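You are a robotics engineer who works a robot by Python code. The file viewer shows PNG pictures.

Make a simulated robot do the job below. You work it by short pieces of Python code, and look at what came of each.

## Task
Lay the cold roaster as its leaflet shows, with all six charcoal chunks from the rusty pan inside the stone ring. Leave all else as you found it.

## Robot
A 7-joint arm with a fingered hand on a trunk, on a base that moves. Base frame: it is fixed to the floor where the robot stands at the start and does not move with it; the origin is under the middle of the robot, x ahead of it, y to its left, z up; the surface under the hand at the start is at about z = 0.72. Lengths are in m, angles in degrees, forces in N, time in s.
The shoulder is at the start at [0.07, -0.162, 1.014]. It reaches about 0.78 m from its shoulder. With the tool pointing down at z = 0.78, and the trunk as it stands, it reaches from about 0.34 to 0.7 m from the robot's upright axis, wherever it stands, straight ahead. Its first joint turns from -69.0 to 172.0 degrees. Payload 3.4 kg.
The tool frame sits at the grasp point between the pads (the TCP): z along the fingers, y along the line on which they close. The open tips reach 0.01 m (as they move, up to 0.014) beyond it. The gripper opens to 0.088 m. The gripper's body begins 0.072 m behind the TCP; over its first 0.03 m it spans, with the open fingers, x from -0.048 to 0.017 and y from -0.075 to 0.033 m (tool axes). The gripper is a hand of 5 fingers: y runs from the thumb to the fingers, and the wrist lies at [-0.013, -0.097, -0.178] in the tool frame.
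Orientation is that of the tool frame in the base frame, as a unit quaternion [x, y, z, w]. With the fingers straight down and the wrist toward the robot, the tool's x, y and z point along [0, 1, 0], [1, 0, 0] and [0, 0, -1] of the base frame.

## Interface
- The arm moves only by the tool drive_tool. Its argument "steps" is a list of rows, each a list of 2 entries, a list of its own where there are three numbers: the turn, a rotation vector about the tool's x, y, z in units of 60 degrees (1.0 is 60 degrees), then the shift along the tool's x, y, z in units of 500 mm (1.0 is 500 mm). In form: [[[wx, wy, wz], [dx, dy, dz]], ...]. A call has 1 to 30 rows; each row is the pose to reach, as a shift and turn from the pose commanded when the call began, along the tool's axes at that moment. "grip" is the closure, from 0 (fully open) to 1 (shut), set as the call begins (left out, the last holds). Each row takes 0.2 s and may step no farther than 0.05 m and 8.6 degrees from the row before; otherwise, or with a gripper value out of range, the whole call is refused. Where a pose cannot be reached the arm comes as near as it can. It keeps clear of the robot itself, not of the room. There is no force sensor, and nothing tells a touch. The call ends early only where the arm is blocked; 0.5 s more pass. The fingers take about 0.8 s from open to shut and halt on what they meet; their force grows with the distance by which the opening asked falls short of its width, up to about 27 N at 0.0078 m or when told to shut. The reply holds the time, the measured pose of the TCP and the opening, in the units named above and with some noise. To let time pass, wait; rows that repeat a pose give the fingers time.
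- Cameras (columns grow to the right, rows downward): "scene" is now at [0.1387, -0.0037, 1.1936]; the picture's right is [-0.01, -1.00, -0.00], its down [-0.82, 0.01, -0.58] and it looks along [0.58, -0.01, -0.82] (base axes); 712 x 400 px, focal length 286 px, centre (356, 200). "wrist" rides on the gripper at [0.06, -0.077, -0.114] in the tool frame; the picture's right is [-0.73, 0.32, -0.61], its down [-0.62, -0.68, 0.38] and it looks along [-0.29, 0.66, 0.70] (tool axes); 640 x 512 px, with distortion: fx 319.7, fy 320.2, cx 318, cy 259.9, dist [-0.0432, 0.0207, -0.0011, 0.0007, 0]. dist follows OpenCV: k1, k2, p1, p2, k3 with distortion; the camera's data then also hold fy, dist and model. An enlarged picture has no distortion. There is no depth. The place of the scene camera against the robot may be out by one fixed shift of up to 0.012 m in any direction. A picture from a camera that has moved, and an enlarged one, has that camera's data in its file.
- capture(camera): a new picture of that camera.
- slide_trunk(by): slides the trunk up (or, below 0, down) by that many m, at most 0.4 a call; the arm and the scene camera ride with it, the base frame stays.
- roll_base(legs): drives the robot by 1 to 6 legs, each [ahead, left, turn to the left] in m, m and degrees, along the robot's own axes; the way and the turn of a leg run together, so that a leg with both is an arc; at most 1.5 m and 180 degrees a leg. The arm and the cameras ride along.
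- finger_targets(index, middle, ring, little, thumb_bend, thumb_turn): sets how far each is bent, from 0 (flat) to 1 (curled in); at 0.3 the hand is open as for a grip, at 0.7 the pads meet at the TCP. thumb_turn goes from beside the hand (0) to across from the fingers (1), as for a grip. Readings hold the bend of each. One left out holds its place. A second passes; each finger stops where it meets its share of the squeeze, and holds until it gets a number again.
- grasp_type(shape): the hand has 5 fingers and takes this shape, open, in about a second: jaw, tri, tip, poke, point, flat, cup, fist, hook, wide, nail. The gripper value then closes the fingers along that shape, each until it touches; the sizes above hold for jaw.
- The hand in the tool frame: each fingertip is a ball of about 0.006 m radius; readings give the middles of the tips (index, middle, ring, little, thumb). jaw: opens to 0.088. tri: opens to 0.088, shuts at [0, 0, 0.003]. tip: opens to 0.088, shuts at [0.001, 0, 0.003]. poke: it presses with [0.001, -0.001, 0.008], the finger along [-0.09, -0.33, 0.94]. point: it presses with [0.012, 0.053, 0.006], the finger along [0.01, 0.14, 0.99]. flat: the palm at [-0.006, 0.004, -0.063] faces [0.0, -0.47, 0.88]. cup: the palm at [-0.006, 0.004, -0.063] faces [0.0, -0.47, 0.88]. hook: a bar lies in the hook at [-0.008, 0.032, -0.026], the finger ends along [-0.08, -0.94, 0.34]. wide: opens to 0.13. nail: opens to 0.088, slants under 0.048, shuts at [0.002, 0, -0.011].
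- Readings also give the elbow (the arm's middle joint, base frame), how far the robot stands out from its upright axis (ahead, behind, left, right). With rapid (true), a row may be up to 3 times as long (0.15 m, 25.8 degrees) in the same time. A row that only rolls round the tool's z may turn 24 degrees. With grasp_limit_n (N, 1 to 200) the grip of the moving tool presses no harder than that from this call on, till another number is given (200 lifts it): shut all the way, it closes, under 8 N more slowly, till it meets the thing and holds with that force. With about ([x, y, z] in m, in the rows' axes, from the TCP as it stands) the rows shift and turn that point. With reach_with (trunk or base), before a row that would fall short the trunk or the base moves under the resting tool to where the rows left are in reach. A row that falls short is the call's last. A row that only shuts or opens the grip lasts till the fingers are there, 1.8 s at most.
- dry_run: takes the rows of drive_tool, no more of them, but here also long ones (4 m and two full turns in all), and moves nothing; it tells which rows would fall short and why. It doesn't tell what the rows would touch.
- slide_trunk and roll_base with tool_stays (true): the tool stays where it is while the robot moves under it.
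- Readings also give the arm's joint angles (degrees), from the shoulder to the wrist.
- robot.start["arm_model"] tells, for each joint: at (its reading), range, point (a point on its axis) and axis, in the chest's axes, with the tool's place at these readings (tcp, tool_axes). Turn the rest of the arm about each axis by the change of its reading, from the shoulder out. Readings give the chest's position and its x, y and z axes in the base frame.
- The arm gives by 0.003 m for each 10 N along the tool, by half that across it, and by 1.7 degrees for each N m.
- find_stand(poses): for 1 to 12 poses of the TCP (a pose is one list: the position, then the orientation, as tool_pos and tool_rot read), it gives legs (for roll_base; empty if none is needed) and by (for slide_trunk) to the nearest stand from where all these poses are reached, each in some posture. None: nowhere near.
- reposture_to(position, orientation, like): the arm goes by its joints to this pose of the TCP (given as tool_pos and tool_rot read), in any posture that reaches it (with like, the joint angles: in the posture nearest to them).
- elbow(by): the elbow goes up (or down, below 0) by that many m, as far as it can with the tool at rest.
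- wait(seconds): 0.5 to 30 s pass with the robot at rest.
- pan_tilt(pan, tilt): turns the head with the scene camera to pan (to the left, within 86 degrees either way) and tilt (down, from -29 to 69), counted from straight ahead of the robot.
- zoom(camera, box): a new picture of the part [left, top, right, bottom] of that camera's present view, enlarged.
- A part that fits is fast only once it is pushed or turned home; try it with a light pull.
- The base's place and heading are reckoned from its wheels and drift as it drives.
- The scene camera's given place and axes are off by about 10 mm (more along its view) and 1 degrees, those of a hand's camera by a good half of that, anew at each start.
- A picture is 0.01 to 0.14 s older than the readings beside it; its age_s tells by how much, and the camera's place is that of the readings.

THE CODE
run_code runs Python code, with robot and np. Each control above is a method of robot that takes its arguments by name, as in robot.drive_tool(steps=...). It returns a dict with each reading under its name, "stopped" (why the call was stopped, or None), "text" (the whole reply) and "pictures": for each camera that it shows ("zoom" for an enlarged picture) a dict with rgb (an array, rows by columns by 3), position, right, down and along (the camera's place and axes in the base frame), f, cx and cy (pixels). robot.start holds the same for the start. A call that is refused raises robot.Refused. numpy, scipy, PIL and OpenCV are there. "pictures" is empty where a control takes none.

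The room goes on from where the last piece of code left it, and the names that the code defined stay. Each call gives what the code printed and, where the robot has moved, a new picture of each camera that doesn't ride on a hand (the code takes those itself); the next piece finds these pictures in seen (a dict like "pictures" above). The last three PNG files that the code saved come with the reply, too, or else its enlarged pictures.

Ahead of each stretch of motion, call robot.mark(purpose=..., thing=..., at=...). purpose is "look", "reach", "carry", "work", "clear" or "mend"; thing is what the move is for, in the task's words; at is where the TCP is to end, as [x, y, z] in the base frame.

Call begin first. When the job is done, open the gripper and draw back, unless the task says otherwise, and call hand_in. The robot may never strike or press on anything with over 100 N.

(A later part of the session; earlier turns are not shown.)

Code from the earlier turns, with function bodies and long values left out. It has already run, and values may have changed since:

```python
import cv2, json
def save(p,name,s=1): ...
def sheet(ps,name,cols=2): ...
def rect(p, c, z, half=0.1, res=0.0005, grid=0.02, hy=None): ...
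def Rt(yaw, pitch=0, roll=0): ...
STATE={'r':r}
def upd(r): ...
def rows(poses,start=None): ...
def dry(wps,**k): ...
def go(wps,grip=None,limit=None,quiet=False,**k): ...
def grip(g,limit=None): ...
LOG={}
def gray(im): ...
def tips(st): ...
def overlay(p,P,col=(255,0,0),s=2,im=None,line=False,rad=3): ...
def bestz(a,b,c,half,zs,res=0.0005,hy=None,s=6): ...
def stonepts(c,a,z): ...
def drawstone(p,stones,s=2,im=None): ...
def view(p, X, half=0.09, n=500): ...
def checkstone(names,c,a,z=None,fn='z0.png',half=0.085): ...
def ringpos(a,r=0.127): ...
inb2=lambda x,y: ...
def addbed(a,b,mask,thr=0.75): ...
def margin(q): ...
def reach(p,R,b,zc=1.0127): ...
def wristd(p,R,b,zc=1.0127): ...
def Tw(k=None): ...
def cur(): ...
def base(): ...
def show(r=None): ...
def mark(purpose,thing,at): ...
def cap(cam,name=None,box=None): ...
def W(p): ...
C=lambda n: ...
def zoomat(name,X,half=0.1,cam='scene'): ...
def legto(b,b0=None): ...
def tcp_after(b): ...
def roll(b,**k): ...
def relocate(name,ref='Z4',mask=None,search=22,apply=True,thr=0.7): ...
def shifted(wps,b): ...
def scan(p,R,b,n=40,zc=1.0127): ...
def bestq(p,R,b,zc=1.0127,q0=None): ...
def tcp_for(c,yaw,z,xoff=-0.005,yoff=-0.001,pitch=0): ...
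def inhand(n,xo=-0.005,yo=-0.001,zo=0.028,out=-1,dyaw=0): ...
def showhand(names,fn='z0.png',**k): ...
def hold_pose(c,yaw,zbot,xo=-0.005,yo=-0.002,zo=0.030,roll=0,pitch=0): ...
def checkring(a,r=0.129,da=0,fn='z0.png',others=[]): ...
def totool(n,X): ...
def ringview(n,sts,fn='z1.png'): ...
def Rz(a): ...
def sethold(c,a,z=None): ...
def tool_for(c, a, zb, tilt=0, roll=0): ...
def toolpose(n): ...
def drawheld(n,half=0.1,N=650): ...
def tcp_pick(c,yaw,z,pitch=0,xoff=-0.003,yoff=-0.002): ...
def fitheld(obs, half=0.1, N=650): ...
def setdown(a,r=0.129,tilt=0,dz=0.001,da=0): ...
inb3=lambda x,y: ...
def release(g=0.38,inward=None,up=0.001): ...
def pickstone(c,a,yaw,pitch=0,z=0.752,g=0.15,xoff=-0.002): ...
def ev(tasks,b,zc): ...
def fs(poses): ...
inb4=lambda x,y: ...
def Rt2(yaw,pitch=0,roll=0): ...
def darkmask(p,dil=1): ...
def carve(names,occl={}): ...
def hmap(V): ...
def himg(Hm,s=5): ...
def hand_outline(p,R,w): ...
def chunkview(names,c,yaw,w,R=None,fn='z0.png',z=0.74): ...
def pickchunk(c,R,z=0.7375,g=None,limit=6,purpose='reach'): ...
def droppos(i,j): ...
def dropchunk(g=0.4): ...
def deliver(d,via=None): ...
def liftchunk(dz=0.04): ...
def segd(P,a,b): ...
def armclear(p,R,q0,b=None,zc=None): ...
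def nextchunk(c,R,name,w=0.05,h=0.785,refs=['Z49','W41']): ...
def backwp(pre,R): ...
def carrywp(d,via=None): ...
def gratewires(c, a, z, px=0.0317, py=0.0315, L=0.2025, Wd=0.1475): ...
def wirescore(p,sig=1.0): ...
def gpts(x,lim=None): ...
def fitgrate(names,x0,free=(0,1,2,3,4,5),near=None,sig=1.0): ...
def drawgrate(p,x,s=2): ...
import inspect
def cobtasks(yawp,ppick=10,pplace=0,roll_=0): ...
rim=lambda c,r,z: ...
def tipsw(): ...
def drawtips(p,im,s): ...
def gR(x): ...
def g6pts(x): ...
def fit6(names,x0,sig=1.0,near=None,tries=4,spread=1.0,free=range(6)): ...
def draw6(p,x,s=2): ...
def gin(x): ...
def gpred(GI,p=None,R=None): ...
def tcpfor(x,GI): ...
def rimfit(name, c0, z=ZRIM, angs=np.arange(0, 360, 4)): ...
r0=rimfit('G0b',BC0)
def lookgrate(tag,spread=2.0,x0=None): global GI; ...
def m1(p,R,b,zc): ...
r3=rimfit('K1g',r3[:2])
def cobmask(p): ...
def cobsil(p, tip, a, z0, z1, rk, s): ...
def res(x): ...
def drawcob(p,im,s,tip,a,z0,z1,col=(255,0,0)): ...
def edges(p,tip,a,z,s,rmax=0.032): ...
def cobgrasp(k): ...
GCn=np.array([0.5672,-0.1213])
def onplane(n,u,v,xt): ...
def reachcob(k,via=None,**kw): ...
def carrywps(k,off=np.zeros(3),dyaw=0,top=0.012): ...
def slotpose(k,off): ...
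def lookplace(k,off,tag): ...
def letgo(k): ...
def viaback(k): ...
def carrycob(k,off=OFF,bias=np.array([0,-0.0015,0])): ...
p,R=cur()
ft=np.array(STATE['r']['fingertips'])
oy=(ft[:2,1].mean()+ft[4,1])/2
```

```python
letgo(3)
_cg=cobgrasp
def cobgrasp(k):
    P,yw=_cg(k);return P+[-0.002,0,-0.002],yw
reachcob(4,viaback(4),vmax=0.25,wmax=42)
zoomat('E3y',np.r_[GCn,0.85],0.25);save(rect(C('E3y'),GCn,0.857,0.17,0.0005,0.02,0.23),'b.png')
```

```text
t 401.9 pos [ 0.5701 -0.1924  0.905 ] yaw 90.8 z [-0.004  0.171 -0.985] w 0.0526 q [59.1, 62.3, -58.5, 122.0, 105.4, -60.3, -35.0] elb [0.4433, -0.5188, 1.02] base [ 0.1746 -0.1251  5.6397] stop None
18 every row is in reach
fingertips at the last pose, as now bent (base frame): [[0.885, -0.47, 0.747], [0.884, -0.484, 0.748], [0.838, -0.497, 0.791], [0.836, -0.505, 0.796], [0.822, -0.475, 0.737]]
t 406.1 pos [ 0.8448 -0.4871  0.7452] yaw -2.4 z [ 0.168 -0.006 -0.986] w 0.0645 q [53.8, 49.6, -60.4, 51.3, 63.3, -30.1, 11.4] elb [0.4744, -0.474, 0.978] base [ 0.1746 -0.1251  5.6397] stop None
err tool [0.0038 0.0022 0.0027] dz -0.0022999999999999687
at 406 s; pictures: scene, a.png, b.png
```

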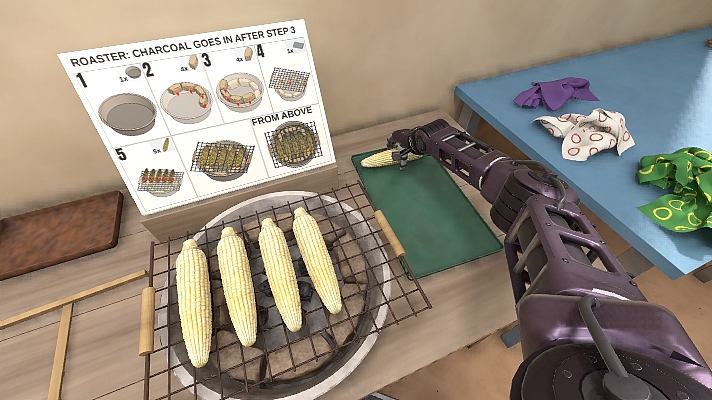

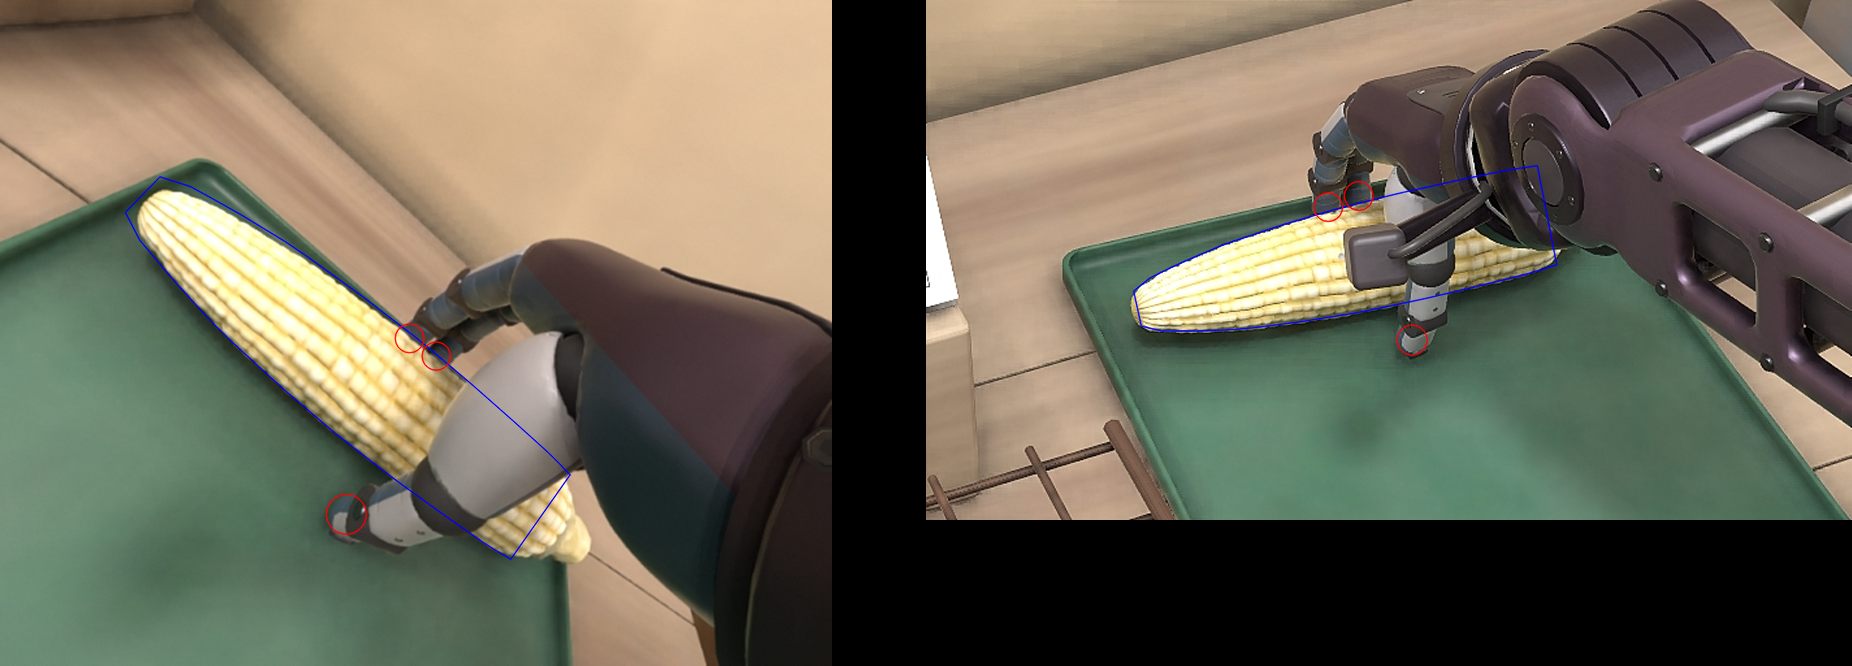

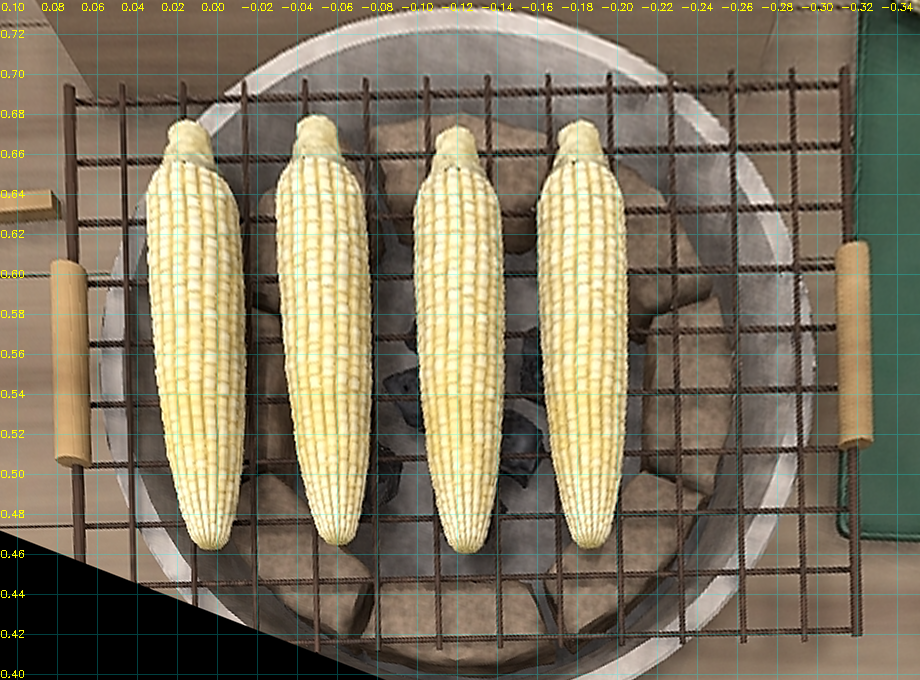

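```python
src=inspect.getsource(carrycob).replace('S[2]=0.858','S[2]=0.8555');exec(src)
grip(1.0,9);cap('wrist','C4gw')
ft=np.array(STATE['r']['fingertips']);oy=(ft[:2,1].mean()+ft[4,1])/2;print(oy)
if 0.03<STATE['r']['grip_width']<0.045: carrycob(4,np.array([-0.0055,oy,-0.004]),bias=np.array([0.001,0,0]))
```

```text
t 408.3 pos [ 0.8448 -0.4875  0.7448] yaw -2.4 z [ 0.168 -0.006 -0.986] w 0.0384 q [53.8, 49.7, -60.4, 51.3, 63.2, -30.1, 11.4] elb [0.4744, -0.474, 0.978] base [ 0.1746 -0.1251  5.6397] stop None
[[0.007, 0.028, 0.0029], [-0.0072, 0.0276, 0.0029], [-0.0205, -0.0063, -0.0492], [-0.0305, -0.0077, -0.0545], [0.0005, -0.0219, 0.0026]] [0.5, 0.5, 0.97, 0.98, 0.56, 1.0]
0.0029499999999999995
over grate [ 1.     1.     1.     1.     1.     1.     0.035  0.036  0.037  0.038  0.039  0.04   0.039  0.034  0.028  0.019  0.01  -0.001 -0.011] to leaflet 0.133
19 every row is in reach
fingertips at the last pose, as now bent (base frame): [[0.57, -0.213, 0.857], [0.584, -0.213, 0.857], [0.599, -0.255, 0.903], [0.608, -0.256, 0.907], [0.578, -0.262, 0.85]]
t 412.5 pos [ 0.5683 -0.2493  0.8553] yaw 91.2 z [-0.001  0.169 -0.986] w 0.0375 q [46.6, 70.2, -55.6, 117.7, 110.2, -57.3, -53.2] elb [0.4018, -0.5453, 1.0227] base [ 0.1746 -0.1251  5.6397] stop None
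[[0.0085, 0.0266, 0.0021], [-0.0071, 0.0262, 0.003], [-0.0213, -0.0038, -0.0554], [-0.0315, -0.0032, -0.0602], [0.0005, -0.0219, 0.0026]] err [-0.0024  0.0022 -0.0002]
grate6 [  0.5692  -0.121    0.8326 -88.65     0.       0.    ] score 0.061
cob [ 0.5738 -0.247   0.8598] slot [ 0.5752 -0.2491] tip [ 0.4668 -0.2491  0.8595]
at 413 s; pictures: scene, a.png
```

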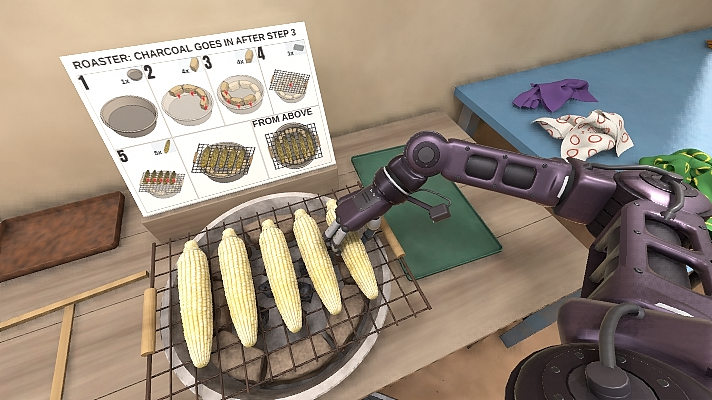

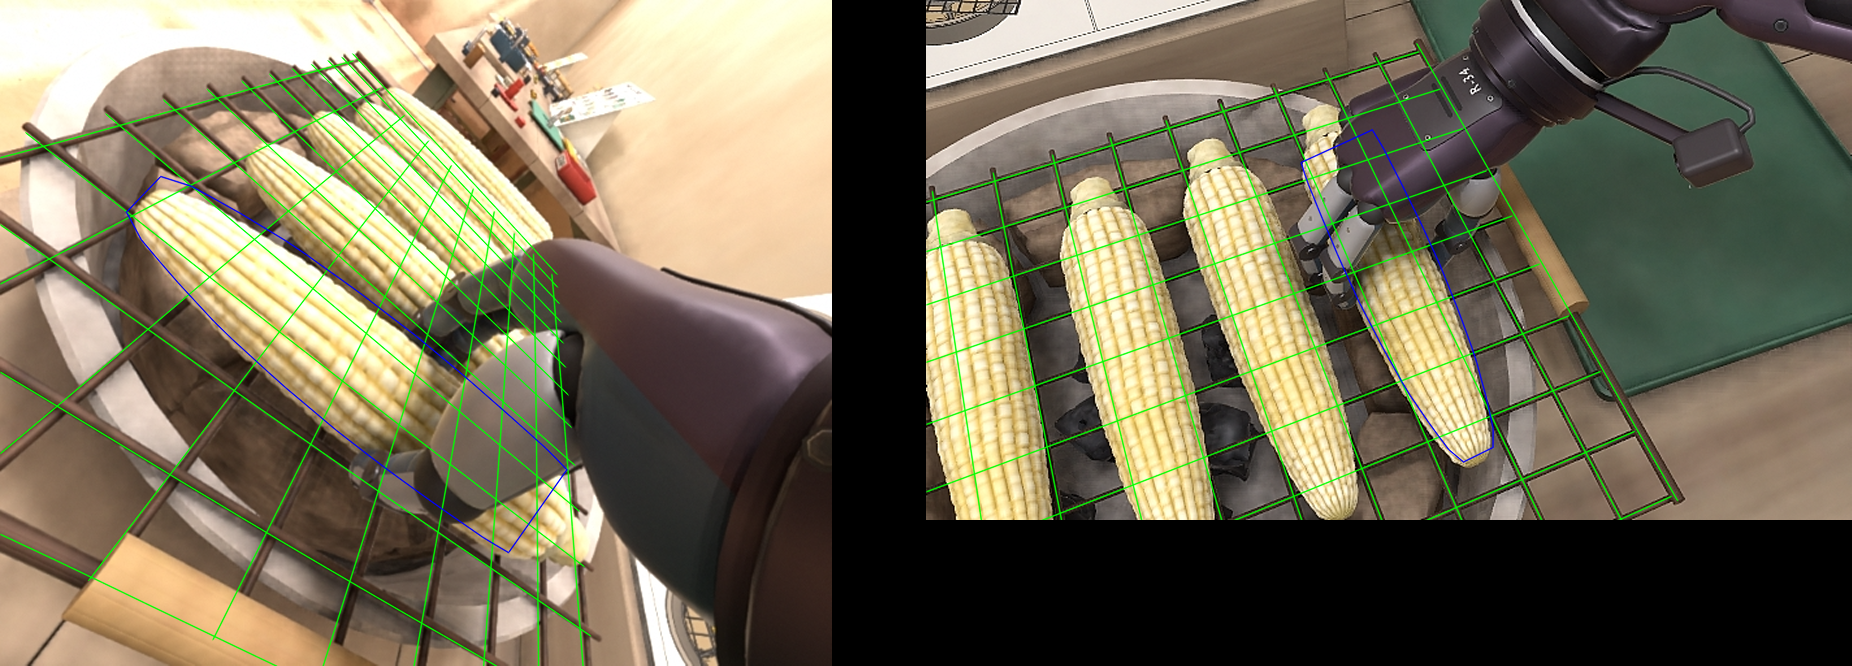

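```python
letgo(4)
p,R=cur()
wps=[((p[0],p[1]-0.025,0.925),Rt(87,10),0.15,0.02),((0.56,-0.48,0.94),Rt(45,15),0.22)]
t=dry(wps)
if 'every row' in t:
    mark('clear','cob',[0.56,-0.48,0.94]);go(wps,grip=0.0,limit=200)
cap('scene','F0');zoomat('F1',np.r_[GCn,0.85],0.25);cap('wrist','Fw')
rF=rimfit('F1',r3[:2]);xF=fit6(['F1'],[*GCn,0.8315,-88.65,0,0],sig=1.0,tries=2);print('grate off centre',xF[:2]-rF[:2],'basin from start',rF[:2]-r0[:2])
save(rect(C('F1'),GCn,0.857,0.2,0.0005,0.02,0.24),'b.png');save(LOG['F1'],'c.png',2);save(LOG['Fw'],'a.png',1.5)
```

```text
t 415.3 pos [ 0.5736 -0.2579  0.9031] yaw 91.2 z [-0.001  0.169 -0.986] w 0.0504 q [51.6, 71.6, -51.7, 118.2, 114.5, -63.3, -49.8] elb [0.4017, -0.5479, 1.0345] base [ 0.1746 -0.1251  5.6397] stop None
8 every row is in reach
fingertips at the last pose, as now bent (base frame): [[0.582, -0.444, 0.943], [0.593, -0.455, 0.944], [0.568, -0.499, 0.983], [0.573, -0.507, 0.987], [0.545, -0.493, 0.928]]
t 417.3 pos [ 0.556  -0.4814  0.9394] yaw 44.9 z [ 0.186  0.186 -0.965] w 0.0879 q [52.7, 113.8, -68.8, 111.6, 150.4, -40.4, -71.3] elb [0.2238, -0.5762, 1.1567] base [ 0.1746 -0.1251  5.6397] stop None
rim F1 [ 0.5683 -0.1176  0.1904] 36 0.00016
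grate6 [  0.5672  -0.1213   0.8311 -88.6308   0.0416   0.3127] score 0.15
grate off centre [-0.0011 -0.0037] basin from start [ 0.0001 -0.0163]
at 417 s; pictures: scene, b.png, c.png, a.png
```

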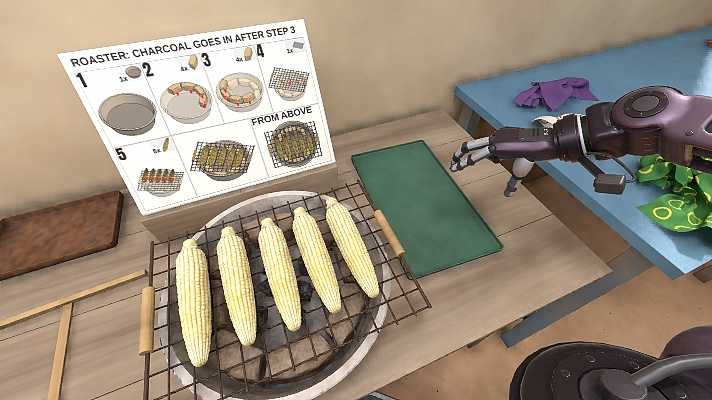

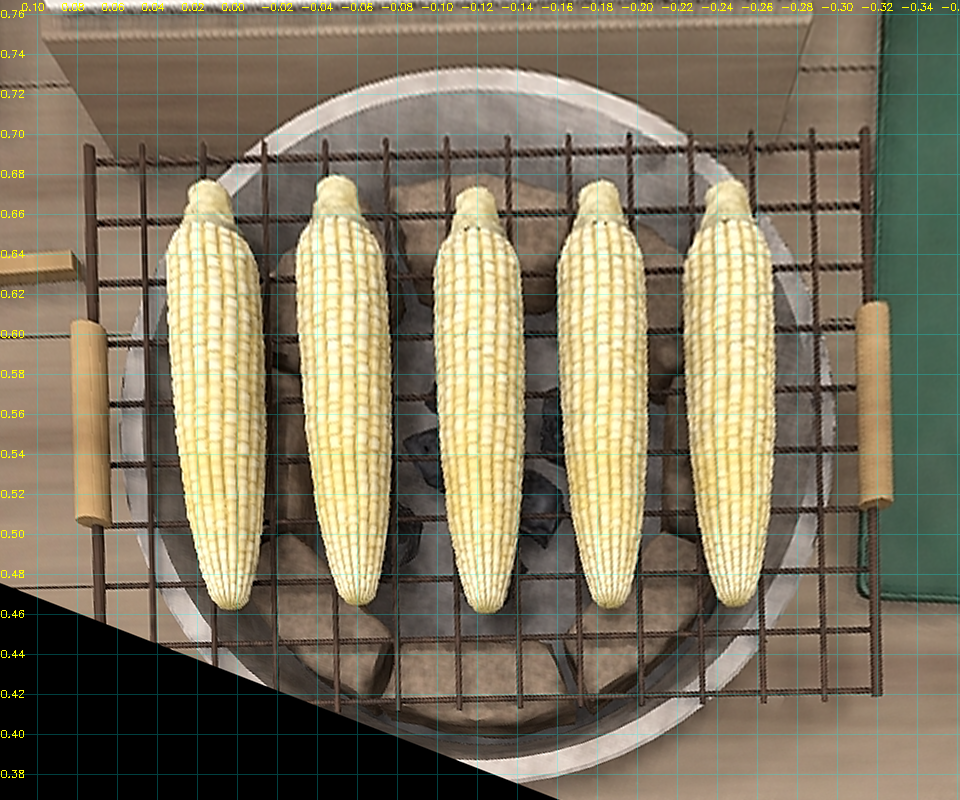

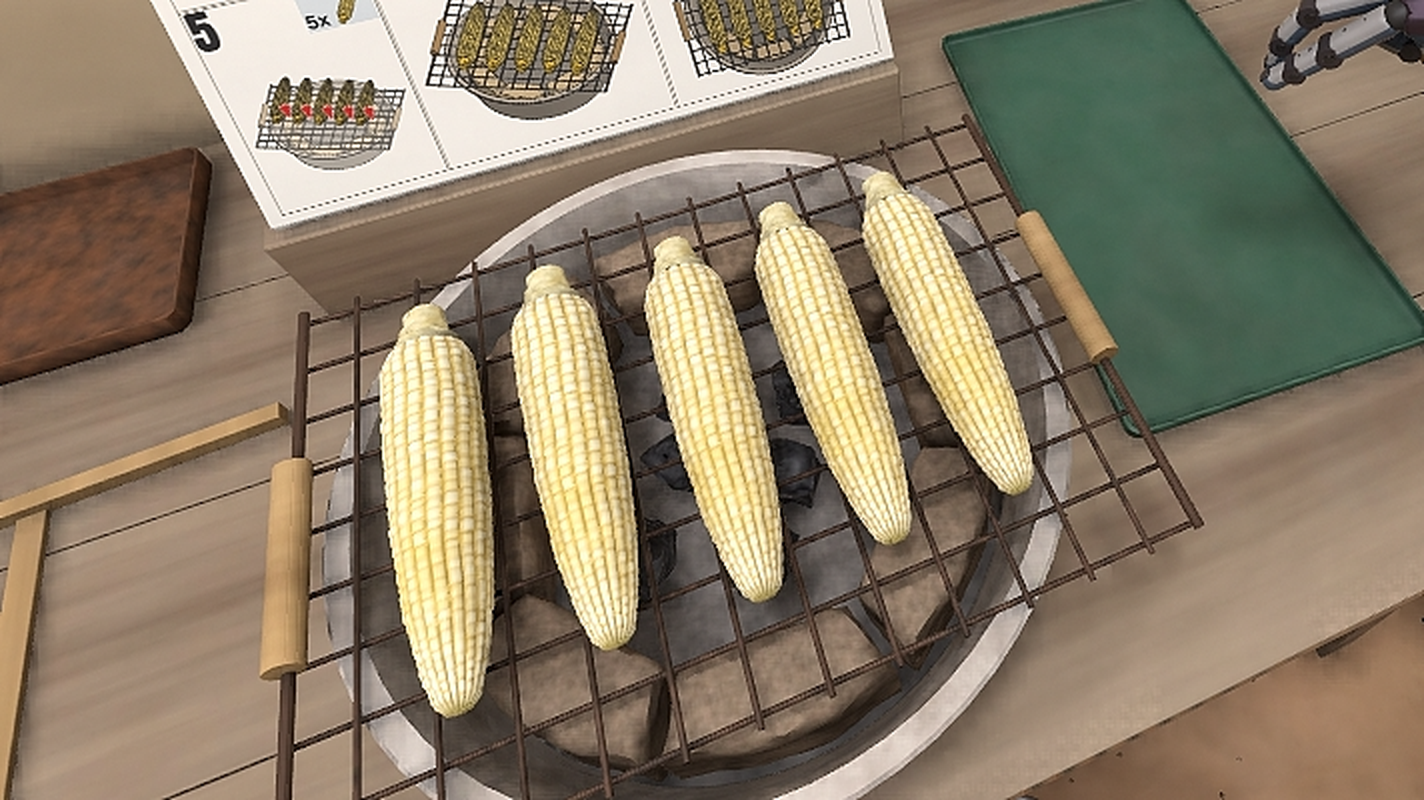

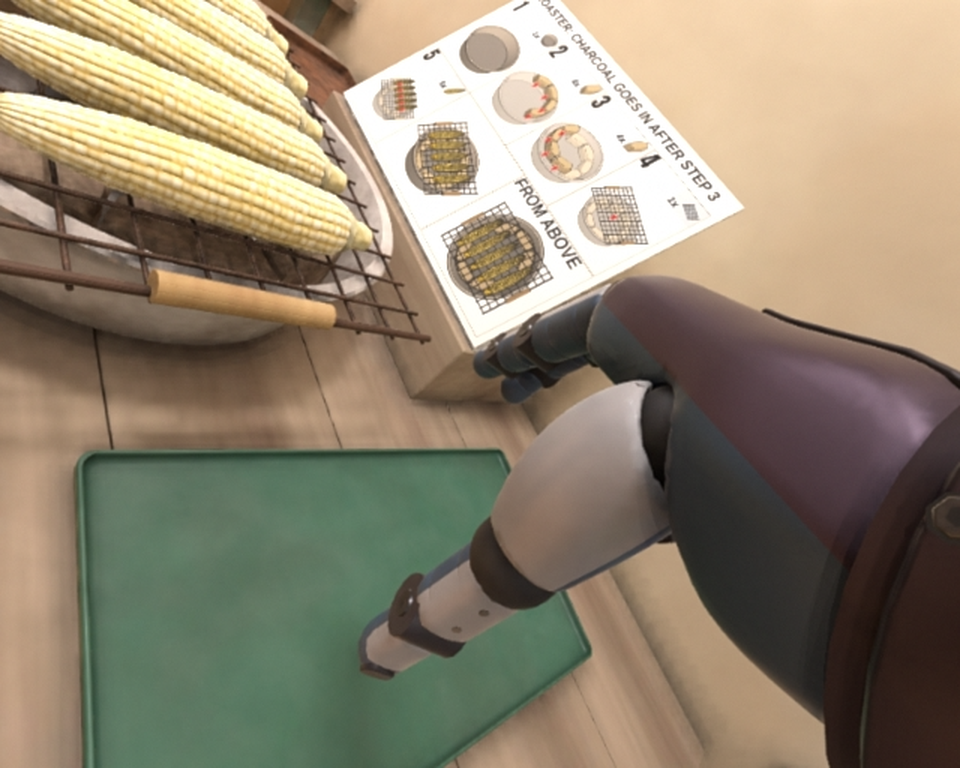

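```python
upd(robot.wait(seconds=2));zoomat('F2',np.r_[GCn,0.85],0.25)
A=rect(C('F1'),GCn,0.857,0.14,0.0005,0,0.2);B=rect(C('F2'),GCn,0.857,0.14,0.0005,0,0.2)
print(cv2.phaseCorrelate(gray(A).astype(np.float32),gray(B).astype(np.float32)))
sheet([rect(C('G0b'),r0[:2],0.805,0.2,0.0005,0.04),rect(C('K1g'),r3[:2],0.805,0.2,0.0005,0.04)],'a.png')
sheet([rect(C('G0'),(0.68,-0.08),0.727,0.33,0.0012,0.05,0.56),rect(C('F0'),(0.68,-0.08),0.727,0.33,0.0012,0.05,0.56)],'b.png')
```

```text
((-0.07024110690036878, -0.07033265559323354), 0.954104618496365)
at 419 s; pictures: scene, a.png, b.png
```

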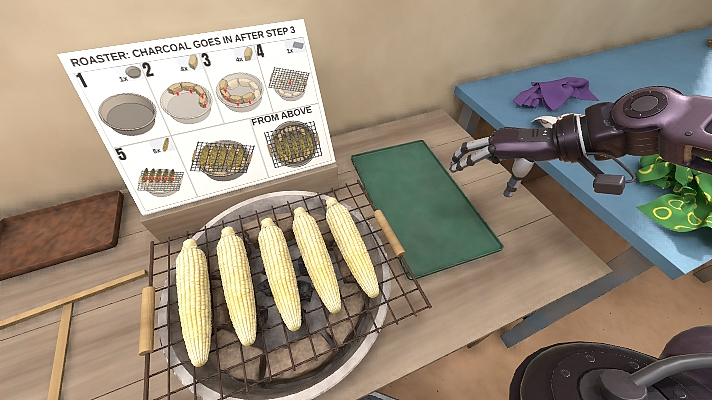

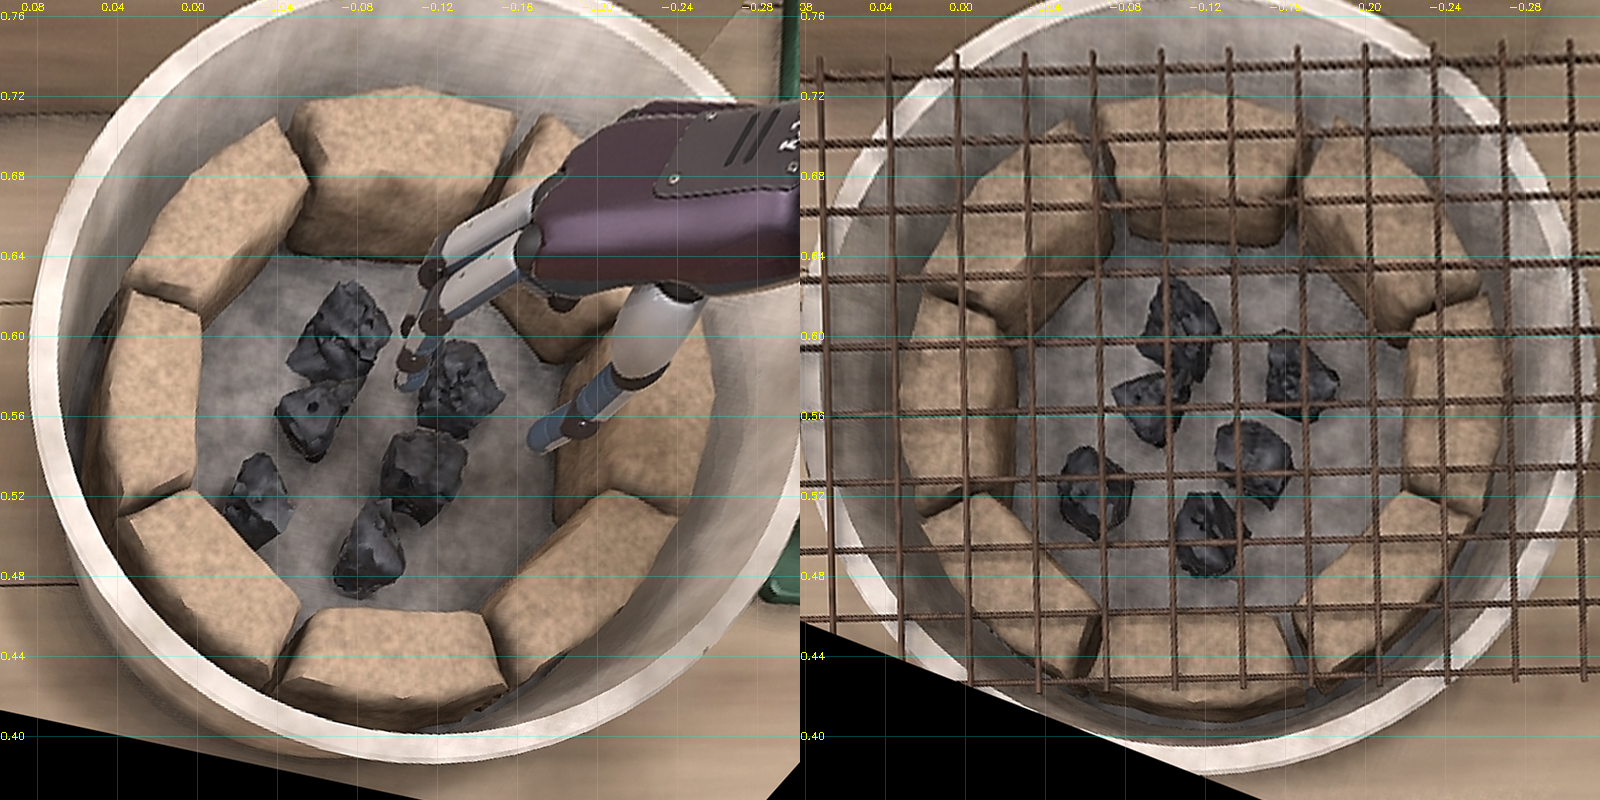

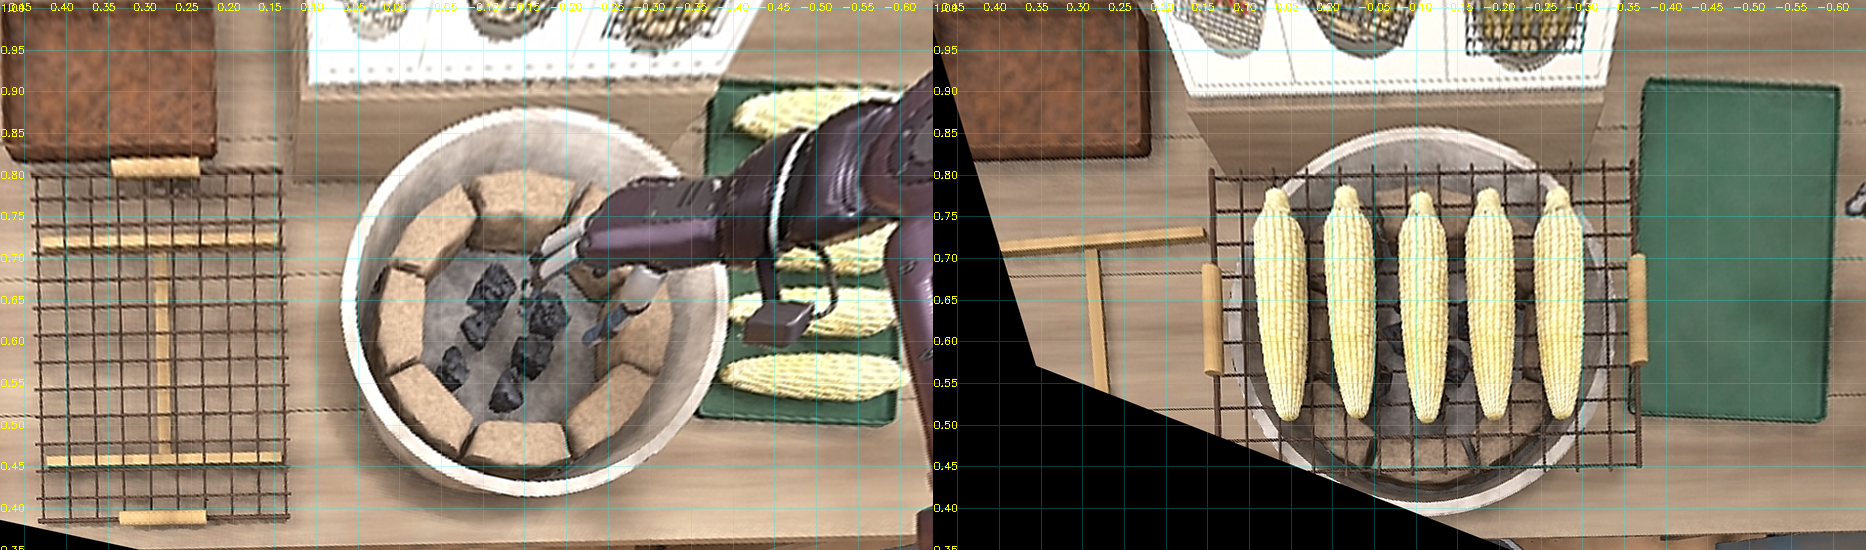

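Request:
hand_in()

```text
Handed in.
```

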